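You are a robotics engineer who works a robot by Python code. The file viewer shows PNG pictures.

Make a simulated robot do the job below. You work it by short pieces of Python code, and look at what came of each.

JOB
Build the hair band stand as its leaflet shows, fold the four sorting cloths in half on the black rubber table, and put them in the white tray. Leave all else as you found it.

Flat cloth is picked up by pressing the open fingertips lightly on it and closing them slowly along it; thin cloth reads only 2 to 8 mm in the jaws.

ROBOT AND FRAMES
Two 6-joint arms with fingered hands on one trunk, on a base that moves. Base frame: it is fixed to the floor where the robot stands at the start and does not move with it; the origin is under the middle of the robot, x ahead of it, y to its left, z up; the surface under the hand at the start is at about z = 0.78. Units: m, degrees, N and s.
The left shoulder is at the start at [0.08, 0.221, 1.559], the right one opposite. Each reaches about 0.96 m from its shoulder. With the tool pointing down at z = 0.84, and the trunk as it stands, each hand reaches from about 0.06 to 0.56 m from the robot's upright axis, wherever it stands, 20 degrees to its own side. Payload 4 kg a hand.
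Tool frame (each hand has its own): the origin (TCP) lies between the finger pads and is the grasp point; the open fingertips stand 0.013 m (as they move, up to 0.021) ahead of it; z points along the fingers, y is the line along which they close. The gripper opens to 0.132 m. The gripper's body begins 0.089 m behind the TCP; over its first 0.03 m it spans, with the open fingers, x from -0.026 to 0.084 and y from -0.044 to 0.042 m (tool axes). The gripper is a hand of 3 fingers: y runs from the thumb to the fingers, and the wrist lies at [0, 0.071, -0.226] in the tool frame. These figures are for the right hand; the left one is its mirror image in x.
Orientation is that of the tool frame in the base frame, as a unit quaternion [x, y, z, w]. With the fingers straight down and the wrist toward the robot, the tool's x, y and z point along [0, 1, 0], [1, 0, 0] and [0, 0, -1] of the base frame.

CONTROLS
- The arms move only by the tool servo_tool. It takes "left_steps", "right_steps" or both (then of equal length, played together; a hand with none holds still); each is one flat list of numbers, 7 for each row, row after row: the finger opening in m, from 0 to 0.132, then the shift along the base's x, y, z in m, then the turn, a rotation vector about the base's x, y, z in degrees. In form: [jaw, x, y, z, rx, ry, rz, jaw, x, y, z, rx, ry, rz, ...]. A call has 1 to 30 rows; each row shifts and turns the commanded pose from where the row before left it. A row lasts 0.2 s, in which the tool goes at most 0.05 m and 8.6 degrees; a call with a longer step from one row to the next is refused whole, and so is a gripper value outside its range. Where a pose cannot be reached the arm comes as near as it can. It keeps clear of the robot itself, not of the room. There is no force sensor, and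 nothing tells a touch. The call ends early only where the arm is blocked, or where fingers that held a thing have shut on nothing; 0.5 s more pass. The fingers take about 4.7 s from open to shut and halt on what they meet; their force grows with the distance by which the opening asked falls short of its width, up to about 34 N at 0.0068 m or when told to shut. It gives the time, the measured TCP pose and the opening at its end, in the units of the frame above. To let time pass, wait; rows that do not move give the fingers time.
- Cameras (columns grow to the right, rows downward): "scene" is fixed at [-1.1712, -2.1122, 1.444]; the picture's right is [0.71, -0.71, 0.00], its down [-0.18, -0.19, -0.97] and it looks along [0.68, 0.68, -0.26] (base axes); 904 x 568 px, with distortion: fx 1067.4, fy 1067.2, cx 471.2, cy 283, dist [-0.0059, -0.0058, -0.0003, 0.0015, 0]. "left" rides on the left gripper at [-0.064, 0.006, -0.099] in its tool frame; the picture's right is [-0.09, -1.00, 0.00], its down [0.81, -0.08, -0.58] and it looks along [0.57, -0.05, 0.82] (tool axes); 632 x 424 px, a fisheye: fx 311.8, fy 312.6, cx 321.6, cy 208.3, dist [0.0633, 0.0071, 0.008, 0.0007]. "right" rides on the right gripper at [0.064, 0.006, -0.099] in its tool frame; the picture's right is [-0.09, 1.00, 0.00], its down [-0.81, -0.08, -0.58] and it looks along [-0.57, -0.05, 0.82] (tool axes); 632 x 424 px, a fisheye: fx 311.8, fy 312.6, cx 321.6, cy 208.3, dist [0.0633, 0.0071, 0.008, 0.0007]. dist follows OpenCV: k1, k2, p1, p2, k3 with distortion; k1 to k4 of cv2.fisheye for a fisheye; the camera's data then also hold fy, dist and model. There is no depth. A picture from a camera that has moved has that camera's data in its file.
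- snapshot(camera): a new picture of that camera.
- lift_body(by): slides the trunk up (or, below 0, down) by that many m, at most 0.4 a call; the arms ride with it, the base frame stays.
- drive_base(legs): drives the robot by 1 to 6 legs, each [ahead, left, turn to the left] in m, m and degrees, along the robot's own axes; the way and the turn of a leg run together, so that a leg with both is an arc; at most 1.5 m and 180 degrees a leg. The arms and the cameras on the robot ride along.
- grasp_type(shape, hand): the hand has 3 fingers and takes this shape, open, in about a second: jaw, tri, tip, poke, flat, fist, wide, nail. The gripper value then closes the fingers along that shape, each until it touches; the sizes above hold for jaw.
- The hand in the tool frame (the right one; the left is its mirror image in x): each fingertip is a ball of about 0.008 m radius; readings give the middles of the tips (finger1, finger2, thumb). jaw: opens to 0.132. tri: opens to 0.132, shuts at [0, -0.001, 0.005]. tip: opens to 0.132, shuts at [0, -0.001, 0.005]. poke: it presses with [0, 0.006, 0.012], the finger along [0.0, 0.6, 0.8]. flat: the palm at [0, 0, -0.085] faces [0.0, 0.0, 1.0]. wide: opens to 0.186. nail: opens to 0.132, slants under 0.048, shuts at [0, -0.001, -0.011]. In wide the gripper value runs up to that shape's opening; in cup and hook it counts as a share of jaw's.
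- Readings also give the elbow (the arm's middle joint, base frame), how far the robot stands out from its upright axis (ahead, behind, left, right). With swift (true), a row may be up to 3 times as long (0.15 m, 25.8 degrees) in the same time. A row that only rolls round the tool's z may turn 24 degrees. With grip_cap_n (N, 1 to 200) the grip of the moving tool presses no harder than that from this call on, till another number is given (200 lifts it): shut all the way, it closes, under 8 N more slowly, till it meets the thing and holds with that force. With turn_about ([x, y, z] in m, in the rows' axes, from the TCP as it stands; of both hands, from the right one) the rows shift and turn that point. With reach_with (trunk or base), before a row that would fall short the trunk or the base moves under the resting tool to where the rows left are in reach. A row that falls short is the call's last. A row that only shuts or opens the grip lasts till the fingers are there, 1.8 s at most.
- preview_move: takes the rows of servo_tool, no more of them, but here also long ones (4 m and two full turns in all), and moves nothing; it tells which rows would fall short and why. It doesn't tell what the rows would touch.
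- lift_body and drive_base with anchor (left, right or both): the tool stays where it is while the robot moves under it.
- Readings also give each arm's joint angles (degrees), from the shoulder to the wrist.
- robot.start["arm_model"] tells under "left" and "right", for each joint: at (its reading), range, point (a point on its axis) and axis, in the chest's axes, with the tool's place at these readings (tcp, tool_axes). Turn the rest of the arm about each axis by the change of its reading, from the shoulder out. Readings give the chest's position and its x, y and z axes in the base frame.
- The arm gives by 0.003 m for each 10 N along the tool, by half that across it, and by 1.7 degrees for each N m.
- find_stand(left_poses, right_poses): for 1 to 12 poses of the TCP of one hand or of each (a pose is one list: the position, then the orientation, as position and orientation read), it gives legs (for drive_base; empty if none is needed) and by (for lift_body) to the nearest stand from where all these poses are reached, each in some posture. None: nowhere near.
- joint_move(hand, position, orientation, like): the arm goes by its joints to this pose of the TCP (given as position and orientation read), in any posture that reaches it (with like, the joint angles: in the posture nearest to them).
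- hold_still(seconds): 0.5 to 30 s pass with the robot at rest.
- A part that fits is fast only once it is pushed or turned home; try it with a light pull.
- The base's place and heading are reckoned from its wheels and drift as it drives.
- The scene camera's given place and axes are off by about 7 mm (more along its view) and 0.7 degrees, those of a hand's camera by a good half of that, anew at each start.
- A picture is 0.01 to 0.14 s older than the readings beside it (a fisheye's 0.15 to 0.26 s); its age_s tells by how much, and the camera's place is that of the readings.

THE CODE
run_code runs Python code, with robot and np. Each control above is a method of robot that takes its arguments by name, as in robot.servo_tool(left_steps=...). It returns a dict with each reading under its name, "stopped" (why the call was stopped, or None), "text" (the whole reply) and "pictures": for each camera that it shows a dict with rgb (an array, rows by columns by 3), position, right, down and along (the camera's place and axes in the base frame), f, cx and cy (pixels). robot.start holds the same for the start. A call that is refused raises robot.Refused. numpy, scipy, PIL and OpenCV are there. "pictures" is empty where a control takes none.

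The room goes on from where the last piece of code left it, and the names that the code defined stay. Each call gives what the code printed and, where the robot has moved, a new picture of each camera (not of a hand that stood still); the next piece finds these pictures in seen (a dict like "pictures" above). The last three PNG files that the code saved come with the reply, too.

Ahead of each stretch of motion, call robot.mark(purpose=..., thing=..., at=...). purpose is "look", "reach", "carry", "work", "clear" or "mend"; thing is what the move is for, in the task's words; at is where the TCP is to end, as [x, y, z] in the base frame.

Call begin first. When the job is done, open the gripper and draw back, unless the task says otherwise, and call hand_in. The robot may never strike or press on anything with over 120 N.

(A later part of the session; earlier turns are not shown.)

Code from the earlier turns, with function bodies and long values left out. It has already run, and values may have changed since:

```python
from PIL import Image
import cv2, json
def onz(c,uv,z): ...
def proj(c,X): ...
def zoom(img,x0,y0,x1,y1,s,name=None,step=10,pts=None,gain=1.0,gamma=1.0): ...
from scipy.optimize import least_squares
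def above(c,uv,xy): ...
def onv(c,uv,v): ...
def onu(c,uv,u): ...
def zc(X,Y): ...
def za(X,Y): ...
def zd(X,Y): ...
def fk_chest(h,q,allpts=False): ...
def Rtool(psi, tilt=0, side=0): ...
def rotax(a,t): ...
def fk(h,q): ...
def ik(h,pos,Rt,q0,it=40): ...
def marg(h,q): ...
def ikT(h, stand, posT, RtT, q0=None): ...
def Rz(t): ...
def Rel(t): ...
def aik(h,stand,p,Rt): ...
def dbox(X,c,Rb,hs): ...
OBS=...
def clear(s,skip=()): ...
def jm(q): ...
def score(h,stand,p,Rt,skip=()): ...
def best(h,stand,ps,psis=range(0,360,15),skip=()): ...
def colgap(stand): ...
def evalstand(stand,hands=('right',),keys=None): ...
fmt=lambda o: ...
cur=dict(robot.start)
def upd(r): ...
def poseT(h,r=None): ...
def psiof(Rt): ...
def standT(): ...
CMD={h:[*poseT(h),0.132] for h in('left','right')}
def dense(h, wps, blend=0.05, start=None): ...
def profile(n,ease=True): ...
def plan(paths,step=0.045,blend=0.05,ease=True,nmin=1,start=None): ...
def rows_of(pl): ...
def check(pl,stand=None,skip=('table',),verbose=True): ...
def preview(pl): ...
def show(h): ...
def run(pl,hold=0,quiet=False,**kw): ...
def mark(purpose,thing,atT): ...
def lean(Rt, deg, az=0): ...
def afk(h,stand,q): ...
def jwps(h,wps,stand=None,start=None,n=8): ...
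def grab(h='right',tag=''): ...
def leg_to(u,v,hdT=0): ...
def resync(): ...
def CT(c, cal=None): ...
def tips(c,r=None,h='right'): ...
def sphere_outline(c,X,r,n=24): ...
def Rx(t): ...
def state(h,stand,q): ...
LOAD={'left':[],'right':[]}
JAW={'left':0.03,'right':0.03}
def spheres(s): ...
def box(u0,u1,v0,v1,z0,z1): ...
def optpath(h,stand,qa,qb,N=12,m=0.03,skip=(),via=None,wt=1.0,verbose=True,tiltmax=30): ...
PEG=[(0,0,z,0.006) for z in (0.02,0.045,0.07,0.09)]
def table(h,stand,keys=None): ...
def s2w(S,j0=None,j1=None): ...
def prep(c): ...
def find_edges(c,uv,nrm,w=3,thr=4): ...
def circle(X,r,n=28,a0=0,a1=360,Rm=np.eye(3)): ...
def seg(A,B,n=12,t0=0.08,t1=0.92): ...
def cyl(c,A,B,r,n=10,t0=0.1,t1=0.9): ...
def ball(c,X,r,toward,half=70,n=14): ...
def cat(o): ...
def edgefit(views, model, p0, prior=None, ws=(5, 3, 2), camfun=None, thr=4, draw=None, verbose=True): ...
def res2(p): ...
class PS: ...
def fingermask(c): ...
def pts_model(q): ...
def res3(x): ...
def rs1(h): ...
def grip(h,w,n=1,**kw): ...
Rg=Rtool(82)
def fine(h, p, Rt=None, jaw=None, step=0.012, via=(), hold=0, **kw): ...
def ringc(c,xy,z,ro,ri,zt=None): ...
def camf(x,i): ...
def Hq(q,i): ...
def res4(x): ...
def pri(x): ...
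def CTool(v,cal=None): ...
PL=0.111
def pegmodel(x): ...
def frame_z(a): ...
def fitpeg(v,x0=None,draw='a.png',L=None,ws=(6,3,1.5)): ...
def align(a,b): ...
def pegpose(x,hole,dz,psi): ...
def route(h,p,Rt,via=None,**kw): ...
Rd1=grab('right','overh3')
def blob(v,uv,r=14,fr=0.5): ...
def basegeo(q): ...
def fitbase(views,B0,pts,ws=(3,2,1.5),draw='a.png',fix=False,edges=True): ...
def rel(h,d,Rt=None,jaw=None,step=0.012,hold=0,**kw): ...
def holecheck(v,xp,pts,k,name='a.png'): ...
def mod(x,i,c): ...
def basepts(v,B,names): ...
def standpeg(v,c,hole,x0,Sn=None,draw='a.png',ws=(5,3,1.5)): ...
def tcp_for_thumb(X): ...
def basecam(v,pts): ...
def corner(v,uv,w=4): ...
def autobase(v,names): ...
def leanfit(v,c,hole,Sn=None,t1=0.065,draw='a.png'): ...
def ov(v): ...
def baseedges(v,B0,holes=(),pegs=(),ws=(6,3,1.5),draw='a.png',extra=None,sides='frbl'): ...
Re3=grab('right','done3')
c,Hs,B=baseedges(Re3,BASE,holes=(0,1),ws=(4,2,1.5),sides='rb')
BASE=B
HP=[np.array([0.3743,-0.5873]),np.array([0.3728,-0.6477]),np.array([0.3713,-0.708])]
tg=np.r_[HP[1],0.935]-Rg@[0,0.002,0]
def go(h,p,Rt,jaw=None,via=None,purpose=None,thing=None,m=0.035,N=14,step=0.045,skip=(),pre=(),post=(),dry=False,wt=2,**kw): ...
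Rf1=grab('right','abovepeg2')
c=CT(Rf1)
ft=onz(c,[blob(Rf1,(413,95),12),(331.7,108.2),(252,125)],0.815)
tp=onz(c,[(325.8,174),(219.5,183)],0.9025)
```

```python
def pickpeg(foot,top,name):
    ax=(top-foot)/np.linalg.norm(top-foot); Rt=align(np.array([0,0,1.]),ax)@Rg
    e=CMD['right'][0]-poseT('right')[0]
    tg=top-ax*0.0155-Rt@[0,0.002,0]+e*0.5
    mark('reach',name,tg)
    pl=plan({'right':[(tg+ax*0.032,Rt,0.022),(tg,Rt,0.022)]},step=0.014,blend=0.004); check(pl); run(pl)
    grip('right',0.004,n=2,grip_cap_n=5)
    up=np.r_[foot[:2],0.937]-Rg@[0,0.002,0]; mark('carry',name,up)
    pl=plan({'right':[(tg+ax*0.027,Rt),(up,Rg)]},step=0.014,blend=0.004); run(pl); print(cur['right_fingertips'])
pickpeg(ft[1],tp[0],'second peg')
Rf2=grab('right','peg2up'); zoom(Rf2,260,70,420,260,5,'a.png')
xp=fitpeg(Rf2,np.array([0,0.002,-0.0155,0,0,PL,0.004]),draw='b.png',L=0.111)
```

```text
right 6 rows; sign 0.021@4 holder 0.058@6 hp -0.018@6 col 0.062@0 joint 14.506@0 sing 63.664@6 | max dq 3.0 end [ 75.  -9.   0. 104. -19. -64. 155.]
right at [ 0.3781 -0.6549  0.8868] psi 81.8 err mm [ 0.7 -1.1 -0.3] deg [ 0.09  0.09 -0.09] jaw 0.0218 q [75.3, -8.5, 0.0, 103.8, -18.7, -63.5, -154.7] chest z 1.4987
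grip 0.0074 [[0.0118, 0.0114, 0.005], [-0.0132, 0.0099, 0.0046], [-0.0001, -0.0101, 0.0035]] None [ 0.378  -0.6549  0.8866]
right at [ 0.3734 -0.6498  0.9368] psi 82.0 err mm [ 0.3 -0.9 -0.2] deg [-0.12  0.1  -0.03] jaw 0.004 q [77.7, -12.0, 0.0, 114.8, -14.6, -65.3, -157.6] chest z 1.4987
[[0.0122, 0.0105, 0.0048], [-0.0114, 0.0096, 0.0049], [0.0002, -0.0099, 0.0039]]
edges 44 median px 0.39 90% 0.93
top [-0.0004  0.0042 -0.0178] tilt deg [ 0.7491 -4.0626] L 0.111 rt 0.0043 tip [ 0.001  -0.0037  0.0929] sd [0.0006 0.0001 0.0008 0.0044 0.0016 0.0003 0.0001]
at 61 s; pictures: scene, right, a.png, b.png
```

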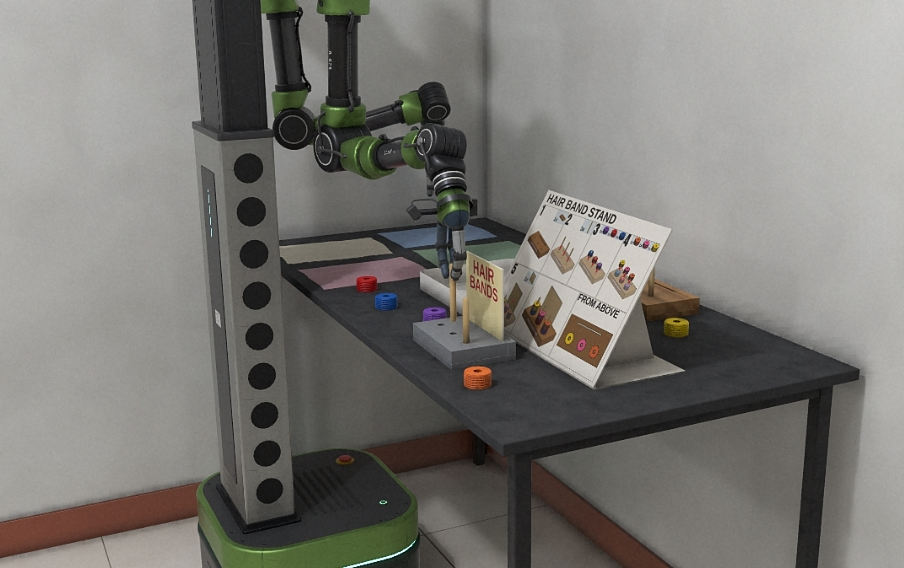

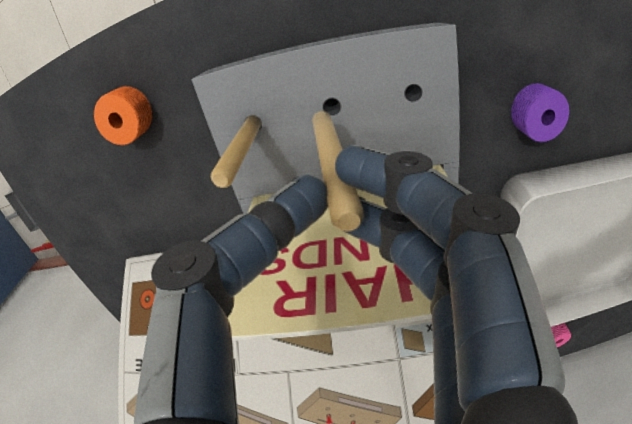

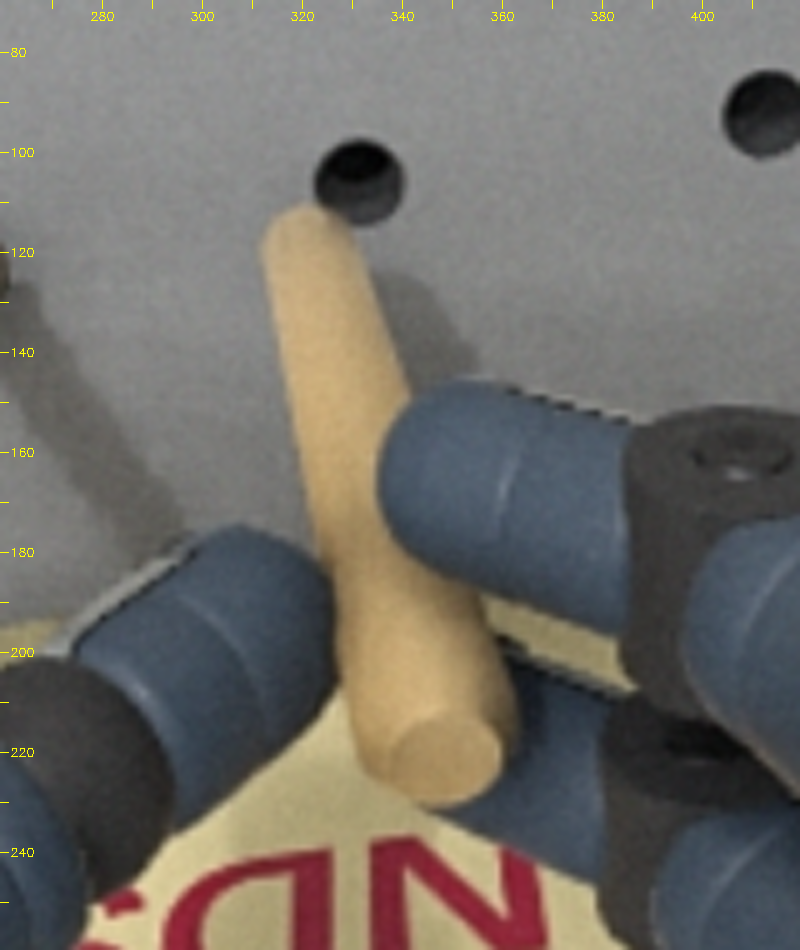

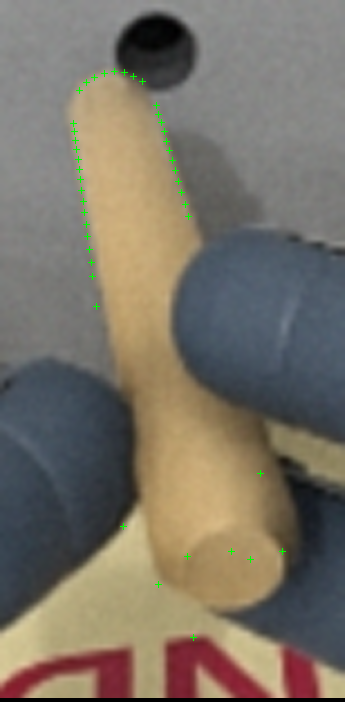

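```python
def pegmask(v):
    a=v['rgb'].astype(float); m=((a[...,2]>a[...,0]*1.05)&(a.sum(2)<330)).astype(np.uint8)
    return cv2.dilate(cv2.morphologyEx(m,cv2.MORPH_OPEN,np.ones((5,5))),np.ones((3,3)))>0
def fitpeg2(v,top_uv,tip_uv,draw='b.png',L=0.111):
    c=CTool(v); vv=dict(v); m=np.zeros(v['rgb'].shape[:2],np.uint8)
    cv2.fillPoly(m,[np.int32([(332,168),(338,150),(350,143),(390,150),(390,205),(343,188)]),np.int32([(300,172),(320,177),(329,190),(328,205),(300,220)])],1); vv['mask']=m>0
    def r0(x):
        T,a=pegmodel(x); return np.r_[proj(c,T)[0]-top_uv,proj(c,T+a*(L-0.002))[0]-tip_uv,(x[0]+x[3]*(0.004-x[2]))/0.0003]
    x=least_squares(r0,[0,0.003,-0.016,0,0],x_scale=1e-3).x
    def mod(x,i,c):
        T,a=pegmodel(x); F=frame_z(a)
        return cat([cyl(c,T+a*0.003,T+a*(L-0.004),0.0059,36,0,1),circle(T,0.004,16,Rm=F),circle(T+a*(L-0.0015),0.0059,10,-50,60,Rm=F)])
    x,sd=edgefit([vv],mod,x,prior=lambda x:np.r_[(x[0]+x[3]*(0.004-x[2]))/0.0002],ws=(2,1.5),camfun=lambda p,i:c,thr=2.5,draw=draw)
    x=np.r_[x,L,0.004]; T,a=pegmodel(x); print('top',T,'tilt deg',np.degrees(x[3:5]),'tip',T+a*L); return x
xp=fitpeg2(Rf2,(349,221.5),(321,119.5))
print('check on first peg'); fitpeg2(Rd1,(347.5,228.5),(326.5,120),draw='a.png')
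```

```text
edges 72 median px 0.16 90% 0.34
top [ 0.      0.0059 -0.0154] tilt deg [ 0.2308 -5.3041] tip [ 0.0005 -0.0044  0.0951]
check on first peg
edges 68 median px 0.13 90% 0.53
top [-0.0002  0.0056 -0.0182] tilt deg [ 0.4511 -3.1508] tip [ 0.0007 -0.0005  0.0926]
at 61 s; pictures: b.png, a.png
```

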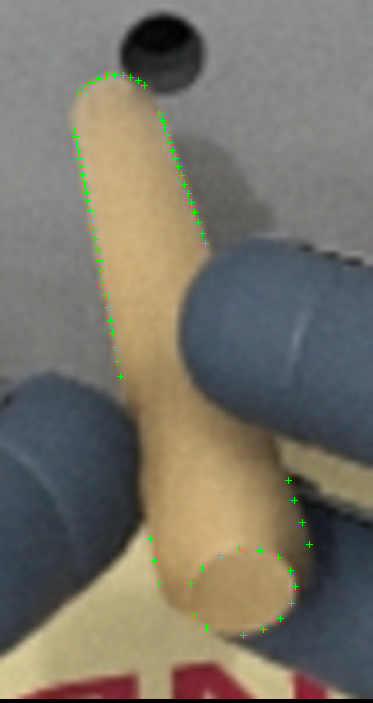

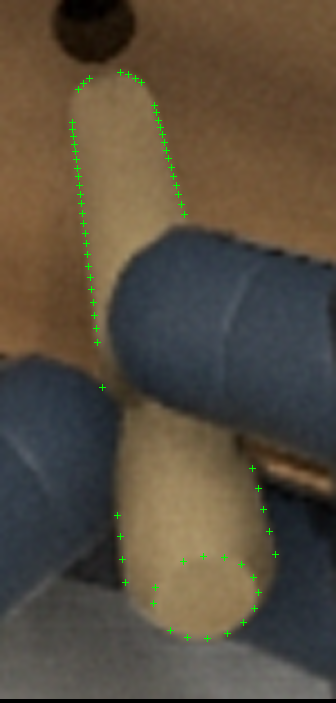

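```python
OBS['hp']=box(0.365,0.378,-0.714,-0.70,0.8,0.904); LOAD['right']=[(0,-0.004*z/0.09,z,0.006) for z in (0.02,0.045,0.07,0.09)]; JAW['right']=0.004
F,Hs=basegeo(BASE); p,Rt=pegpose(xp,Hs[1],0.022,115)
go('right',p,Rt,via=[((0.6,-0.40,0.98),Rtool(110))],purpose='carry',thing='second peg',step=0.04)
Rf3=grab('right','overh2'); print(cur['right_fingertips']); xp=fitpeg2(Rf3,(349,221.5),(321,119.5))
zoom(Rf3,100,10,560,260,2.6,'a.png',pts=list(basepts(Rf3,BASE,['h1','h2','h3','fr','fl','br']).values()))
```

```text
cost 0.064 len 0.67 jlen [61. 43.  0. 96. 24. 45. 35.] leaflet 0.034 sign 0.032 base 0.035 joint 8.340
right 19 rows; leaflet 0.029@10 lsup 0.093@8 wall 0.100@19 sign 0.027@5 tray 0.060@16 holder 0.026@0 base 0.020@19 bp3 0.055@19 hp 0.041@0 col 0.050@3 joint 8.388@7 reach 0.080@19 sing 65.643@0 | max dq 11.0 end [ 22.  27.   0.  66. -25. -69. 132.]
right at [ 0.8499 -0.5299  0.932 ] psi 114.9 err mm [ 0.1 -0.9 -1.1] deg [ 0.21  0.04 -0.13] jaw 0.003 q [21.9, 26.9, 0.0, 66.6, -24.6, -68.7, -132.2] chest z 1.4987
[[0.0119, 0.0103, 0.0066], [-0.0114, 0.0096, 0.0049], [0.0002, -0.0099, 0.0039]]
edges 37 median px 0.37 90% 0.89
top [-0.      0.0054 -0.0137] tilt deg [ 0.249  -5.4845] tip [ 0.0005 -0.0052  0.0968]
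at 65 s; pictures: scene, right, b.png, a.png
```

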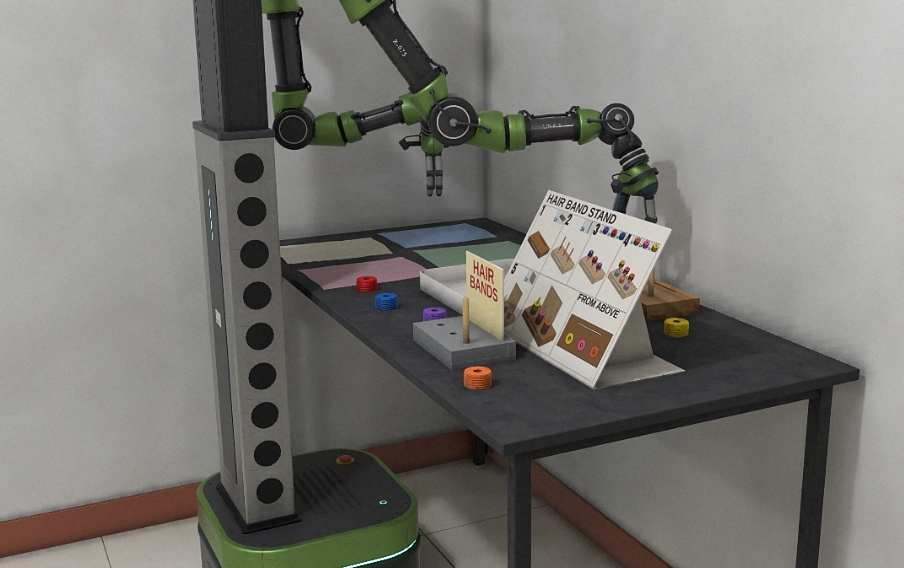

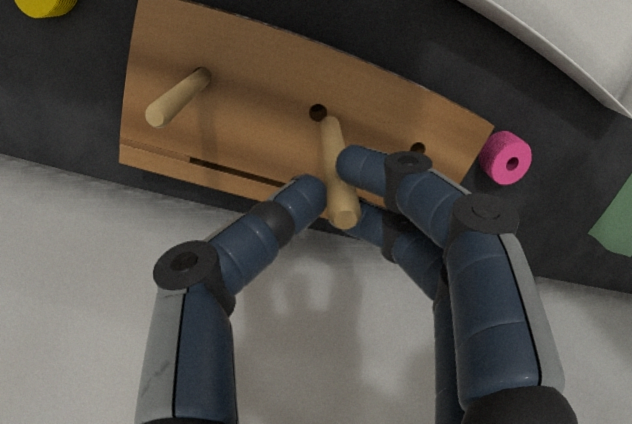

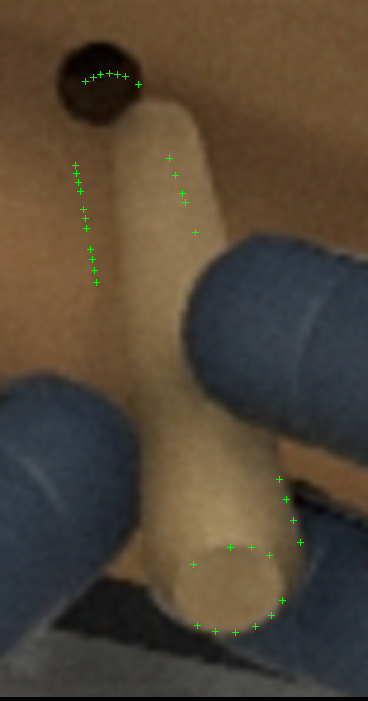

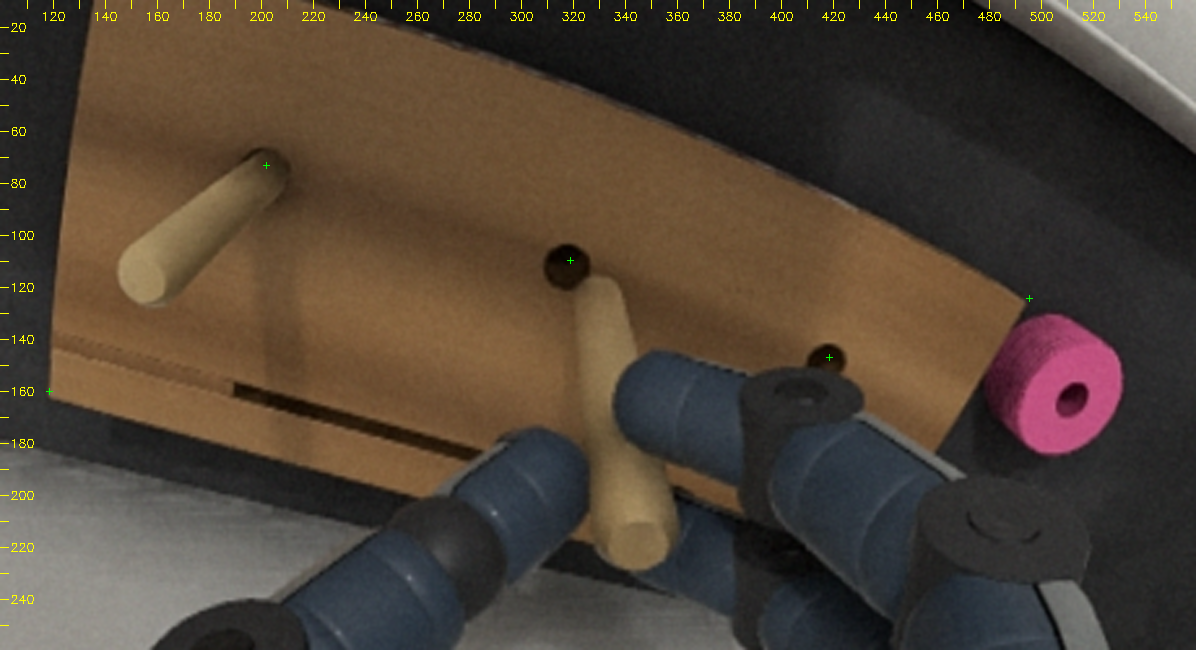

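```python
xp=fitpeg2(Rf3,(345,218.5),(330.7,124.3))
def holepos(v,k,r=11):
    uv=basepts(v,BASE,['h%d'%(k+1)])['h%d'%(k+1)]
    def mod(x,i,c): return circle(np.r_[x[:2],BASE['zb']],x[2],24)
    c=CT(v); x0=onz(c,[blob(v,np.round(uv),r)],BASE['zb'])[0]; v2=dict(v); v2.pop('mask',None)
    x,sd=edgefit([v2],mod,[x0[0],x0[1],0.0065],prior=lambda x:np.r_[(x[2]-0.0065)/0.0002],ws=(2,1.5),camfun=lambda p,i:c,thr=6); print('hole',x); return np.r_[x[:2],BASE['zb']]
H2=holepos(Rf3,1)
def lineup(v,xp,H,dz,psi=115):
    p,Rt=pegpose(xp,H,dz,psi); pm,Rm=v['pose']; T,a=pegmodel(xp); tip=T+a*xp[5]
    # offset between told and commanded tip, taken from this view
    off_=(CMD['right'][0]+CMD['right'][1]@tip)-(pm+Rm@tip); print('tip-hole',pm+Rm@tip-H,'off',off_); return p+off_,Rt
p,Rt=lineup(Rf3,xp,H2,0.004); mark('carry','second peg',p)
pl=plan({'right':[(p,Rt)]},step=0.008); run(pl)
Rf4=grab('right','nearh2'); zoom(Rf4,280,90,400,250,6,'a.png',gamma=0.7)
```

```text
edges 68 median px 0.17 90% 0.42
top [ 0.0007  0.0051 -0.0146] tilt deg [-2.2929 -2.0563] tip [-0.0037  0.0011  0.0962]
edges 24 median px 0.13 90% 0.31
hole [ 0.8499 -0.5253  0.0065]
tip-hole [-0.0006  0.0065  0.0203] off [-0.0001  0.0005  0.0011]
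right at [ 0.8522 -0.5298  0.9164] psi 115.1 err mm [ 0.2 -1.  -1. ] deg [ 0.21 -0.15  0.09] jaw 0.003 q [20.1, 27.0, 0.0, 63.3, -29.9, -65.9, -129.1] chest z 1.4987
at 66 s; pictures: scene, right, b.png, a.png
```

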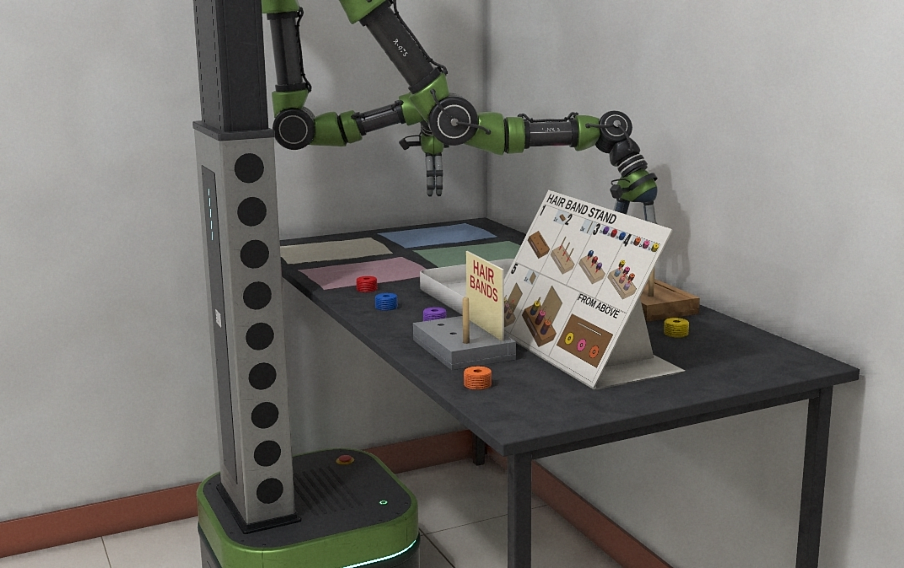

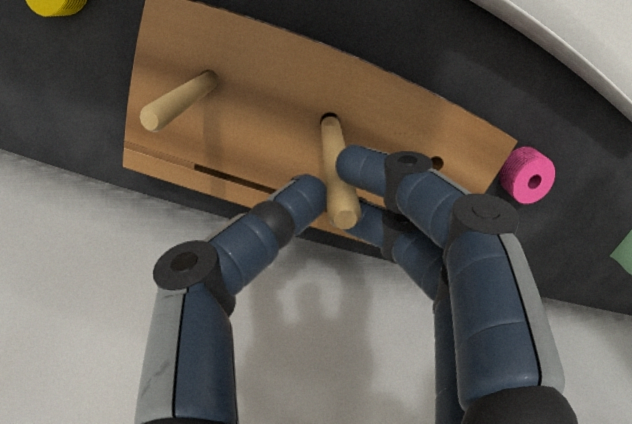

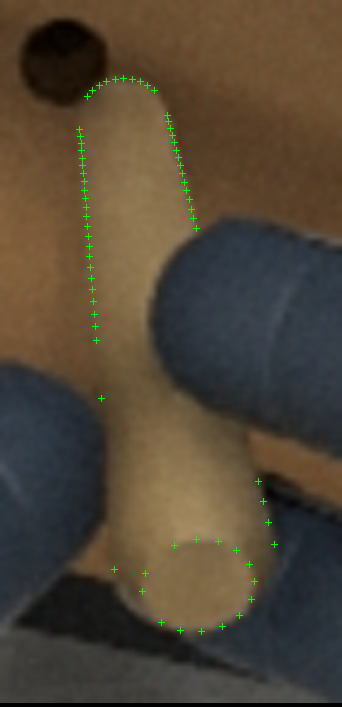

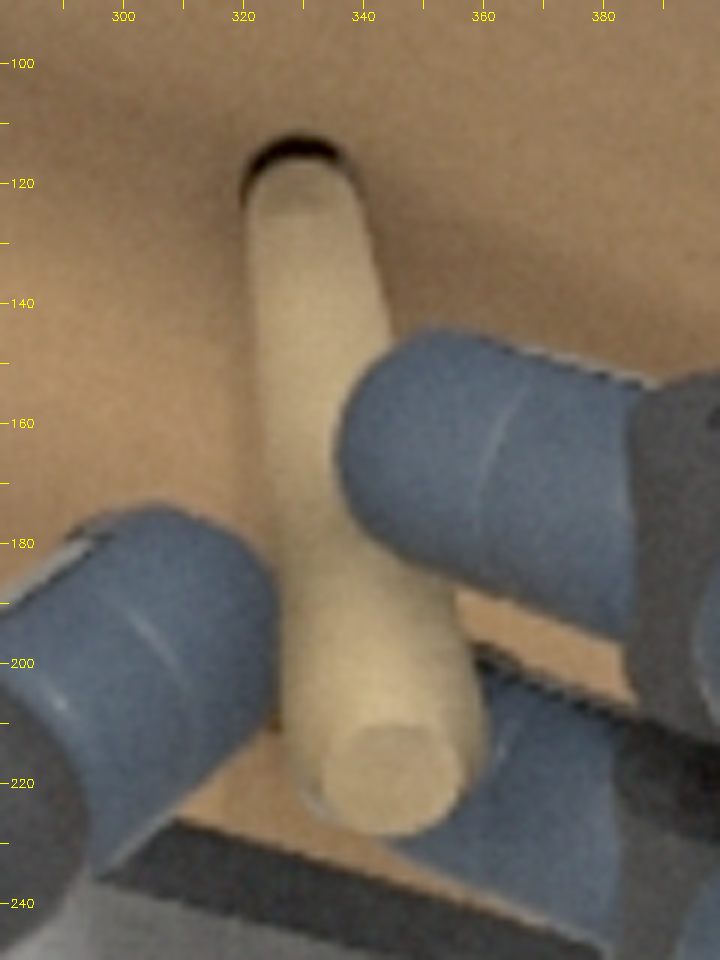

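```python
mark('work','second peg',CMD['right'][0]+[0,0,-0.027])
rel('right',[0,-0.0002,-0.012],step=0.005); print(cur['right_fingertips'])
Rf5=grab('right','inh2'); zoom(Rf5,280,90,400,250,6,'a.png',gamma=0.7)
```

```text
right at [ 0.8526 -0.5308  0.905 ] psi 115.1 err mm [ 0.7 -1.8 -0.4] deg [ 0.21 -0.15  0.09] jaw 0.003 q [20.2, 27.5, 0.0, 60.7, -30.4, -64.0, -128.0] chest z 1.4987
[[0.0119, 0.0103, 0.0066], [-0.0114, 0.0096, 0.0049], [0.0002, -0.0099, 0.0039]]
at 67 s; pictures: scene, right, a.png
```

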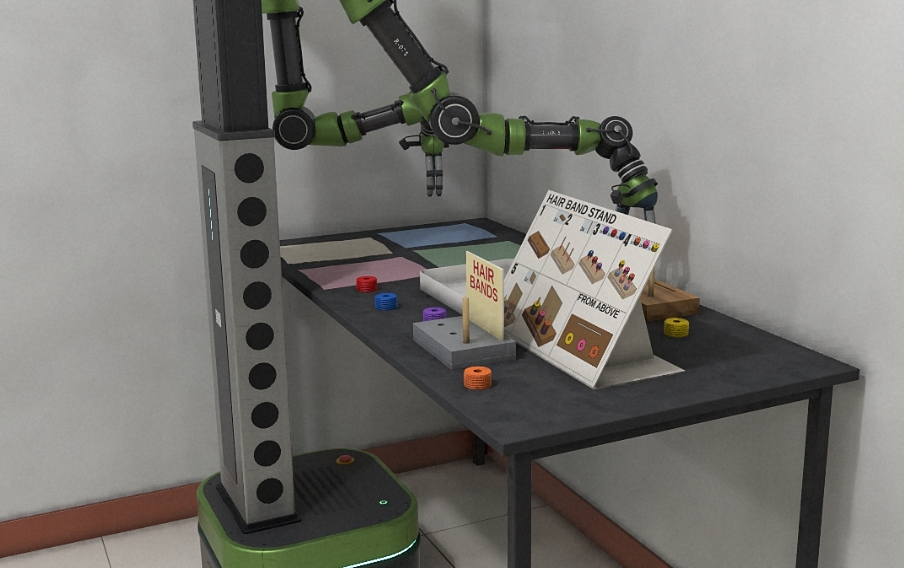

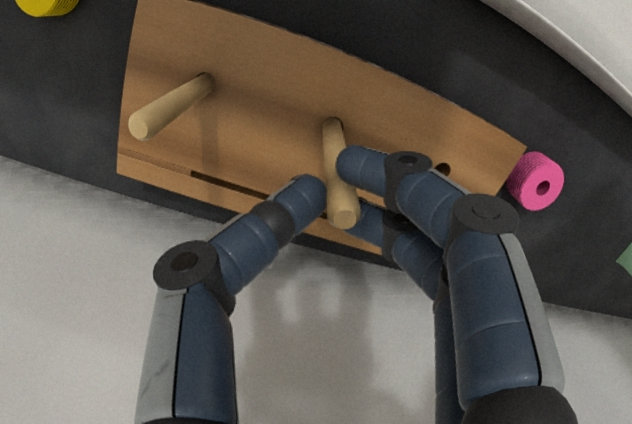

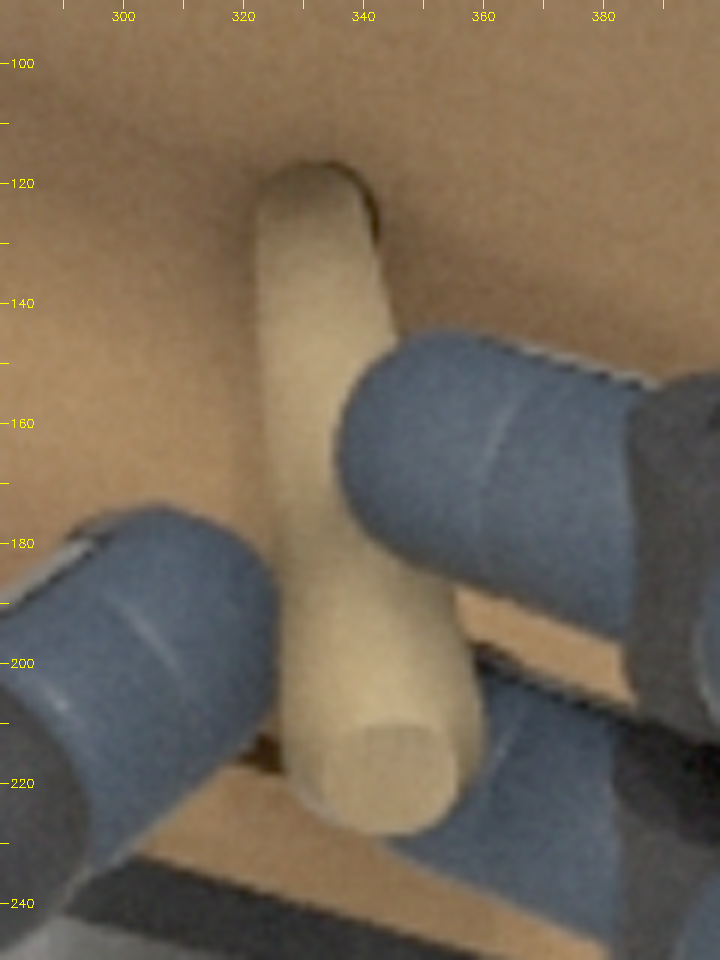

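```python
rel('right',[-0.0003,0.0008,-0.0165],step=0.006); print(cur['right_fingertips'])
Rf6=grab('right','bottomh2')
mark('clear','second peg',CMD['right'][0]+[0,0,0.04])
grip('right',0.02); Rf7=grab('right','openh2')
a=zoom(Rf6,280,90,400,250,5,gamma=0.7); b=zoom(Rf7,280,90,400,250,5,gamma=0.7); Image.fromarray(np.hstack([a,b])).save('a.png')
for v in (Rf6,Rf7): print(onz(CT(v),[(345,218.5)],0.9035))
```

```text
right at [ 0.8522 -0.5291  0.8876] psi 115.1 err mm [ 0.6 -0.8 -1.3] deg [ 0.21 -0.15  0.09] jaw 0.002 q [20.1, 27.9, 0.0, 57.1, -31.2, -61.3, -126.0] chest z 1.4987
[[0.0119, 0.0103, 0.0066], [-0.0119, 0.0104, 0.0061], [0.0002, -0.0099, 0.0039]]
grip 0.0194 [[0.0112, 0.0175, 0.0057], [-0.0122, 0.0186, 0.005], [-0.0003, -0.019, 0.0042]] None [ 0.8521 -0.5293  0.8875]
[[ 0.8488 -0.5257  0.9035]]
[[ 0.8487 -0.5259  0.9035]]
at 70 s; pictures: scene, right, a.png
```

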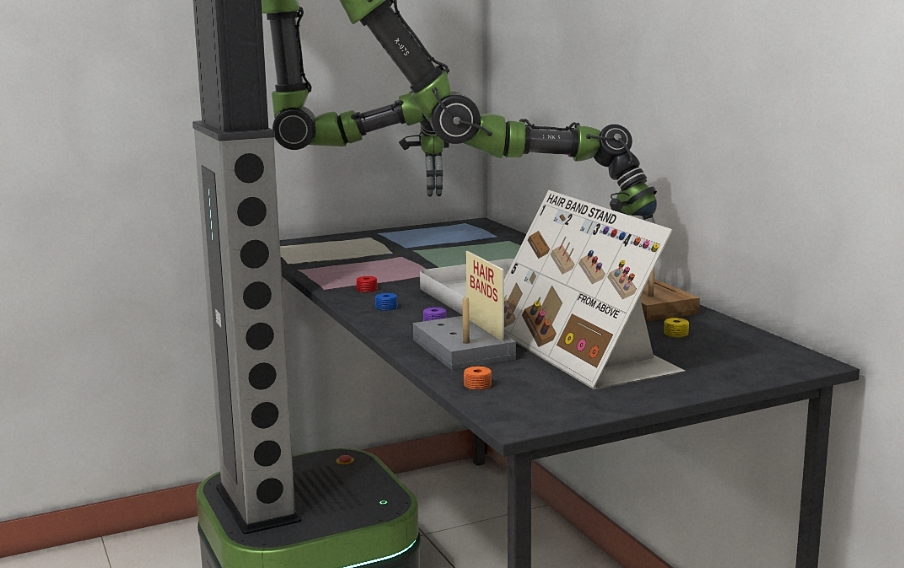

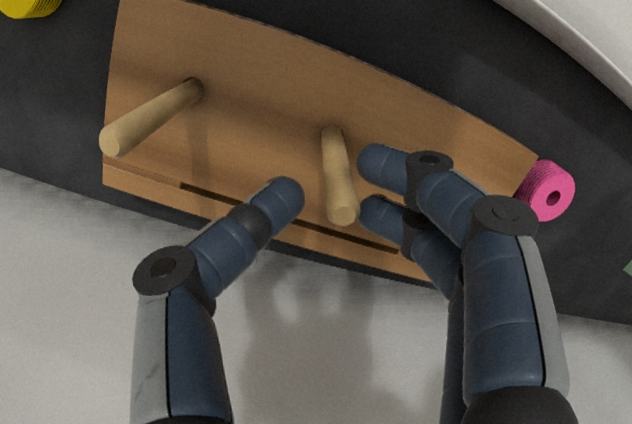

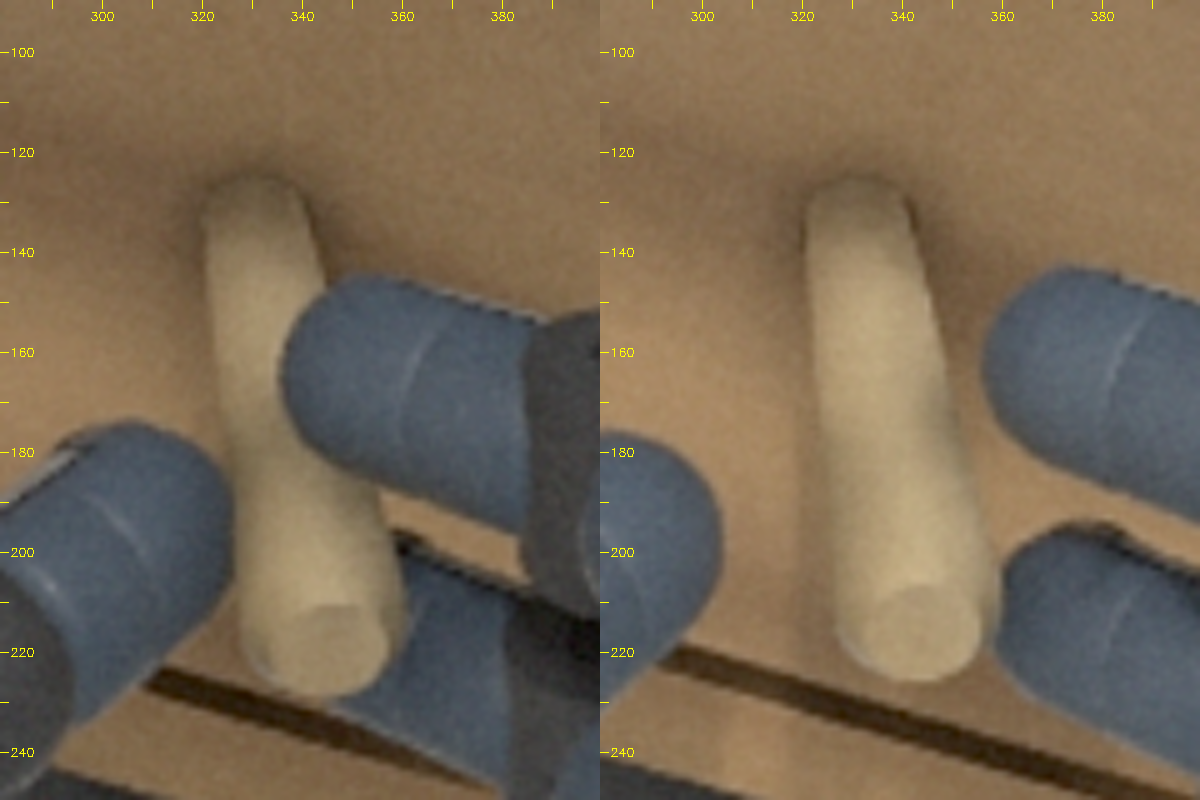

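```python
OBS['bp2']=box(0.843,0.856,-0.532,-0.519,0.8,0.904); LOAD['right']=[]; JAW['right']=0.026
rel('right',[0,0,0.038],jaw=0.024,step=0.025); Rf8=grab('right','doneh2')
tg=np.r_[0.3718,-0.707,0.935]-Rg@[0,0.002,0]
go('right',tg,Rg,0.026,via=[((0.6,-0.42,0.98),Rtool(110))],purpose='reach',thing='third peg')
Rg1=grab('right','abovepeg3'); zoom(Rg1,240,60,520,230,4,'a.png'); zoom(Rf8,100,10,560,260,2.6,'b.png')
```

```text
right at [ 0.8522 -0.5289  0.9262] psi 115.1 err mm [ 0.5 -0.7 -0.7] deg [ 0.21 -0.15  0.09] jaw 0.0238 q [20.0, 26.8, 0.0, 65.3, -29.5, -67.4, -130.0] chest z 1.4987
cost 0.061 len 0.66 jlen [63. 39.  0. 98. 25. 43. 31.] leaflet 0.034 sign 0.032 bp2 0.036 joint 12.715
right 17 rows; leaflet 0.032@7 wall 0.096@0 sign 0.017@15 base 0.096@0 bp3 0.047@0 hp 0.021@17 bp2 0.015@0 col 0.075@10 joint 12.042@17 reach 0.075@0 sing 65.104@17 | max dq 12.0 end [ 80.  -3.   0. 106. -13. -65. 160.]
right at [ 0.3716 -0.7095  0.9351] psi 82.2 err mm [ 0.1 -0.5  0.1] deg [-0.02  0.23  0.19] jaw 0.0254 q [80.1, -3.1, 0.0, 106.0, -12.9, -64.9, -160.4] chest z 1.4987
at 75 s; pictures: scene, right, a.png, b.png
```

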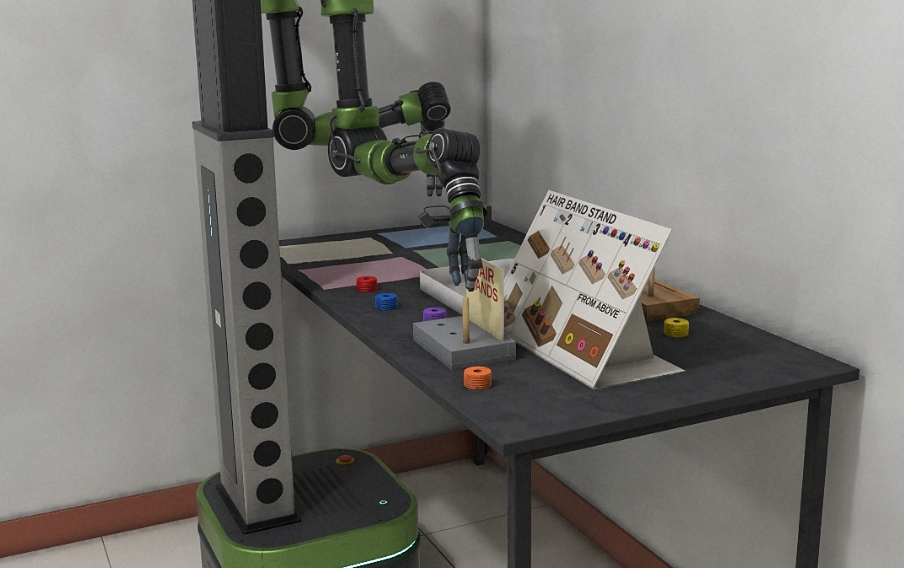

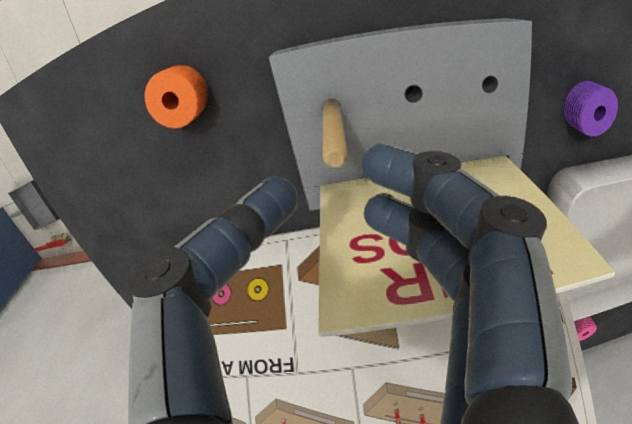

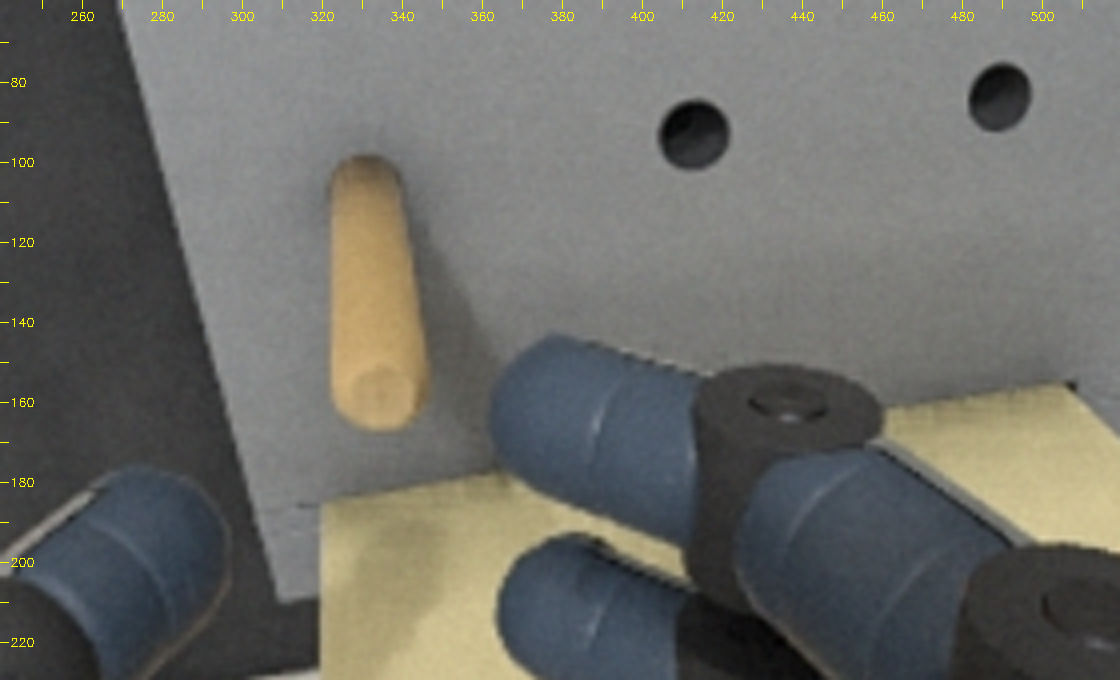

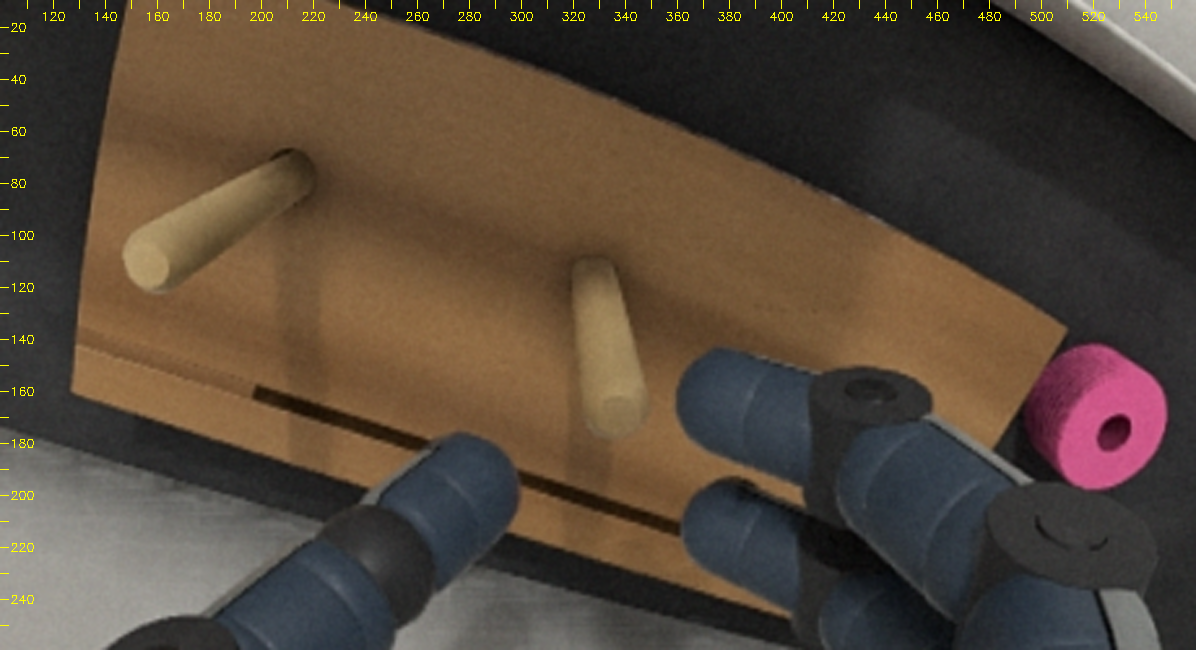

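```python
c=CT(Rg1); ft3=onz(c,[(330.7,106.7)],0.815)[0]; tp3=onz(c,[(334.8,159.2)],0.9025)[0]; print(ft3,tp3)
pickpeg(ft3,tp3,'third peg')
Rg2=grab('right','peg3up'); zoom(Rg2,260,70,420,260,5,'a.png')
```

```text
[ 0.3709 -0.7068  0.815 ] [ 0.371  -0.7067  0.9025]
right 5 rows; sign 0.032@3 holder 0.059@5 hp 0.005@5 joint 12.042@0 sing 57.199@5 | max dq 2.0 end [ 80.  -4.   0.  99. -14. -57. 158.]
right at [ 0.3713 -0.7096  0.8874] psi 82.2 err mm [ 0.6 -1.2  0.4] deg [0.08 0.16 0.19] jaw 0.0216 q [80.1, -3.5, 0.0, 98.4, -14.0, -57.1, -158.3] chest z 1.4987
grip 0.0043 [[0.0116, 0.0094, 0.0058], [-0.0121, 0.0094, 0.0054], [0.0004, -0.0087, 0.0043]] None [ 0.3714 -0.7092  0.8872]
right at [ 0.371  -0.71    0.9369] psi 82.2 err mm [ 0.4 -1.2 -0.1] deg [0.08 0.35 0.19] jaw 0.0048 q [80.2, -3.1, 0.0, 106.2, -12.9, -65.1, -160.6] chest z 1.4987
[[0.0116, 0.0094, 0.0058], [-0.011, 0.0094, 0.0041], [-0.0002, -0.009, 0.0032]]
at 80 s; pictures: scene, right, a.png
```

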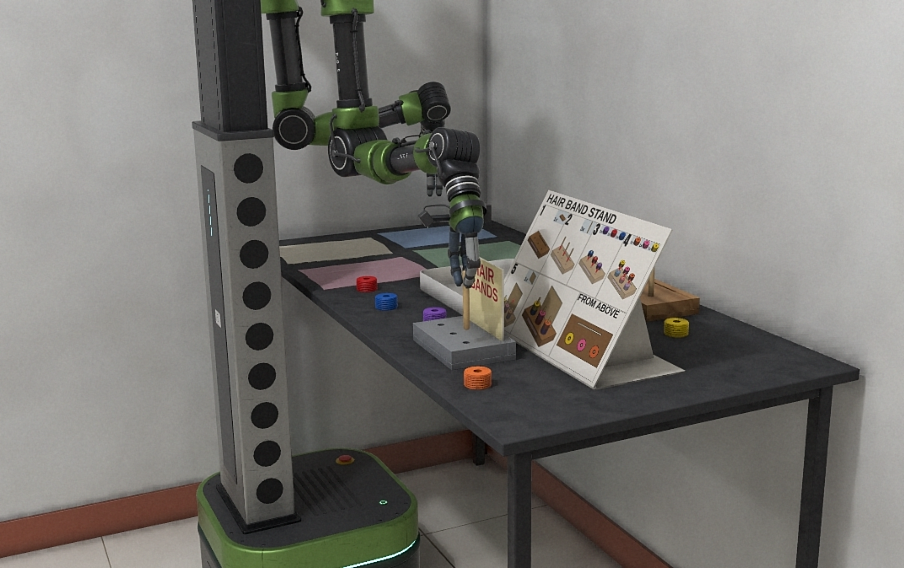

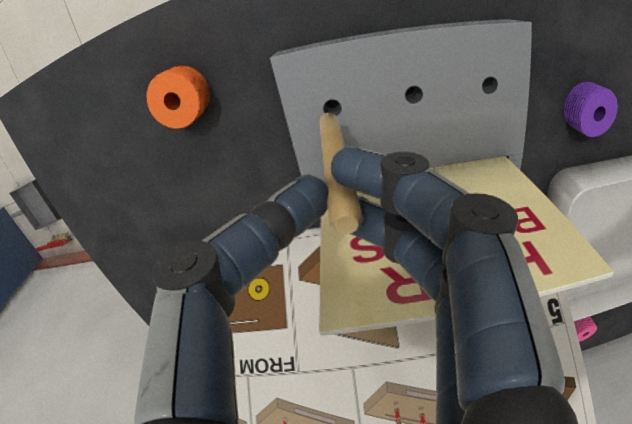

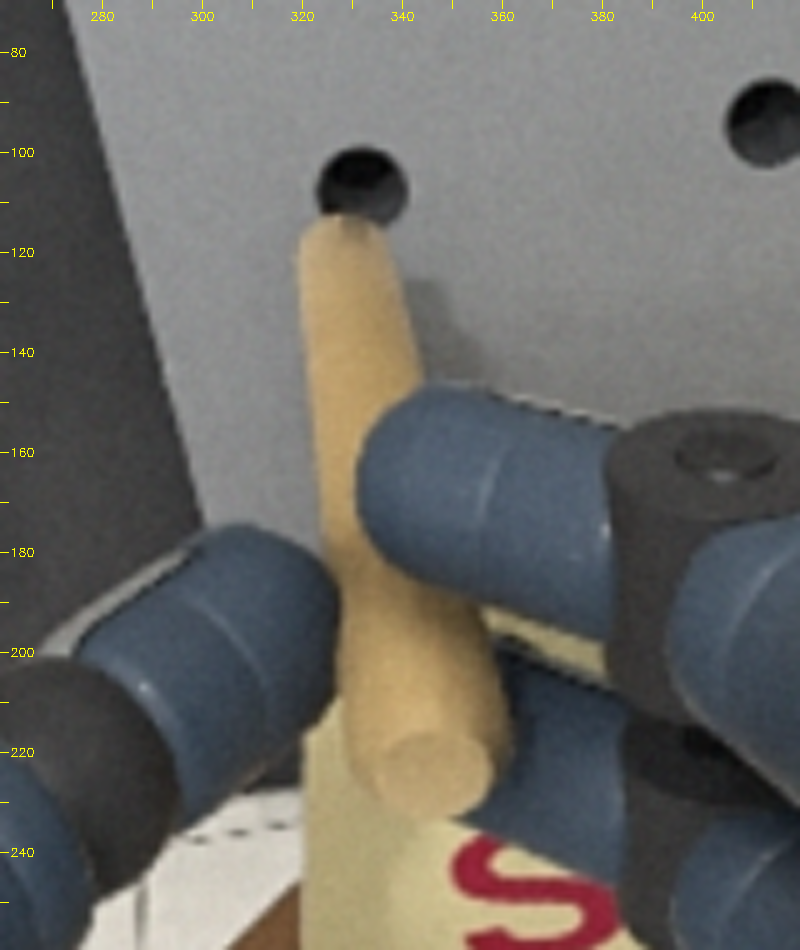

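```python
xp=fitpeg2(Rg2,(346.5,224.5),(328,120.5))
OBS.pop('hp'); LOAD['right']=PEG; JAW['right']=0.004
BASE['h2']=np.array([0.8495,-0.5252]); F,Hs=basegeo(BASE); p,Rt=pegpose(xp,Hs[0],0.022,115)
go('right',p,Rt,via=[((0.40,-0.55,0.97),Rtool(85)),((0.6,-0.40,0.98),Rtool(110))],purpose='carry',thing='third peg',step=0.04,N=22)
Rg3=grab('right','overh1'); print(cur['right_fingertips']); zoom(Rg3,270,80,400,250,6,'a.png',gamma=0.7)
```

```text
edges 72 median px 0.17 90% 0.47
top [ 0.0002  0.005  -0.0166] tilt deg [-0.4684 -2.628 ] tip [-0.0007 -0.0001  0.0942]
cost 0.041 len 0.68 jlen [71. 53.  0. 85. 21. 47. 40.] leaflet 0.037 sign 0.033 tray 0.049 holder 0.035 base 0.035 col 0.034 joint 13.298
right 19 rows; leaflet 0.034@12 wall 0.097@19 sign 0.032@6 tray 0.050@16 holder 0.026@0 base 0.019@19 bp2 0.056@19 col 0.034@9 joint 11.817@0 reach 0.099@19 sing 65.402@0 | max dq 10.0 end [ 12.  23.   0.  73. -31. -74. 123.]
right at [ 0.854  -0.4443  0.9323] psi 115.0 err mm [ 0.2 -0.5  0.1] deg [ 0.03  0.35 -0.01] jaw 0.0024 q [11.8, 22.6, 0.0, 73.0, -30.9, -74.2, -123.6] chest z 1.4987
[[0.0116, 0.0094, 0.0058], [-0.012, 0.0098, 0.0052], [0.0003, -0.0092, 0.004]]
at 84 s; pictures: scene, right, b.png, a.png
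```

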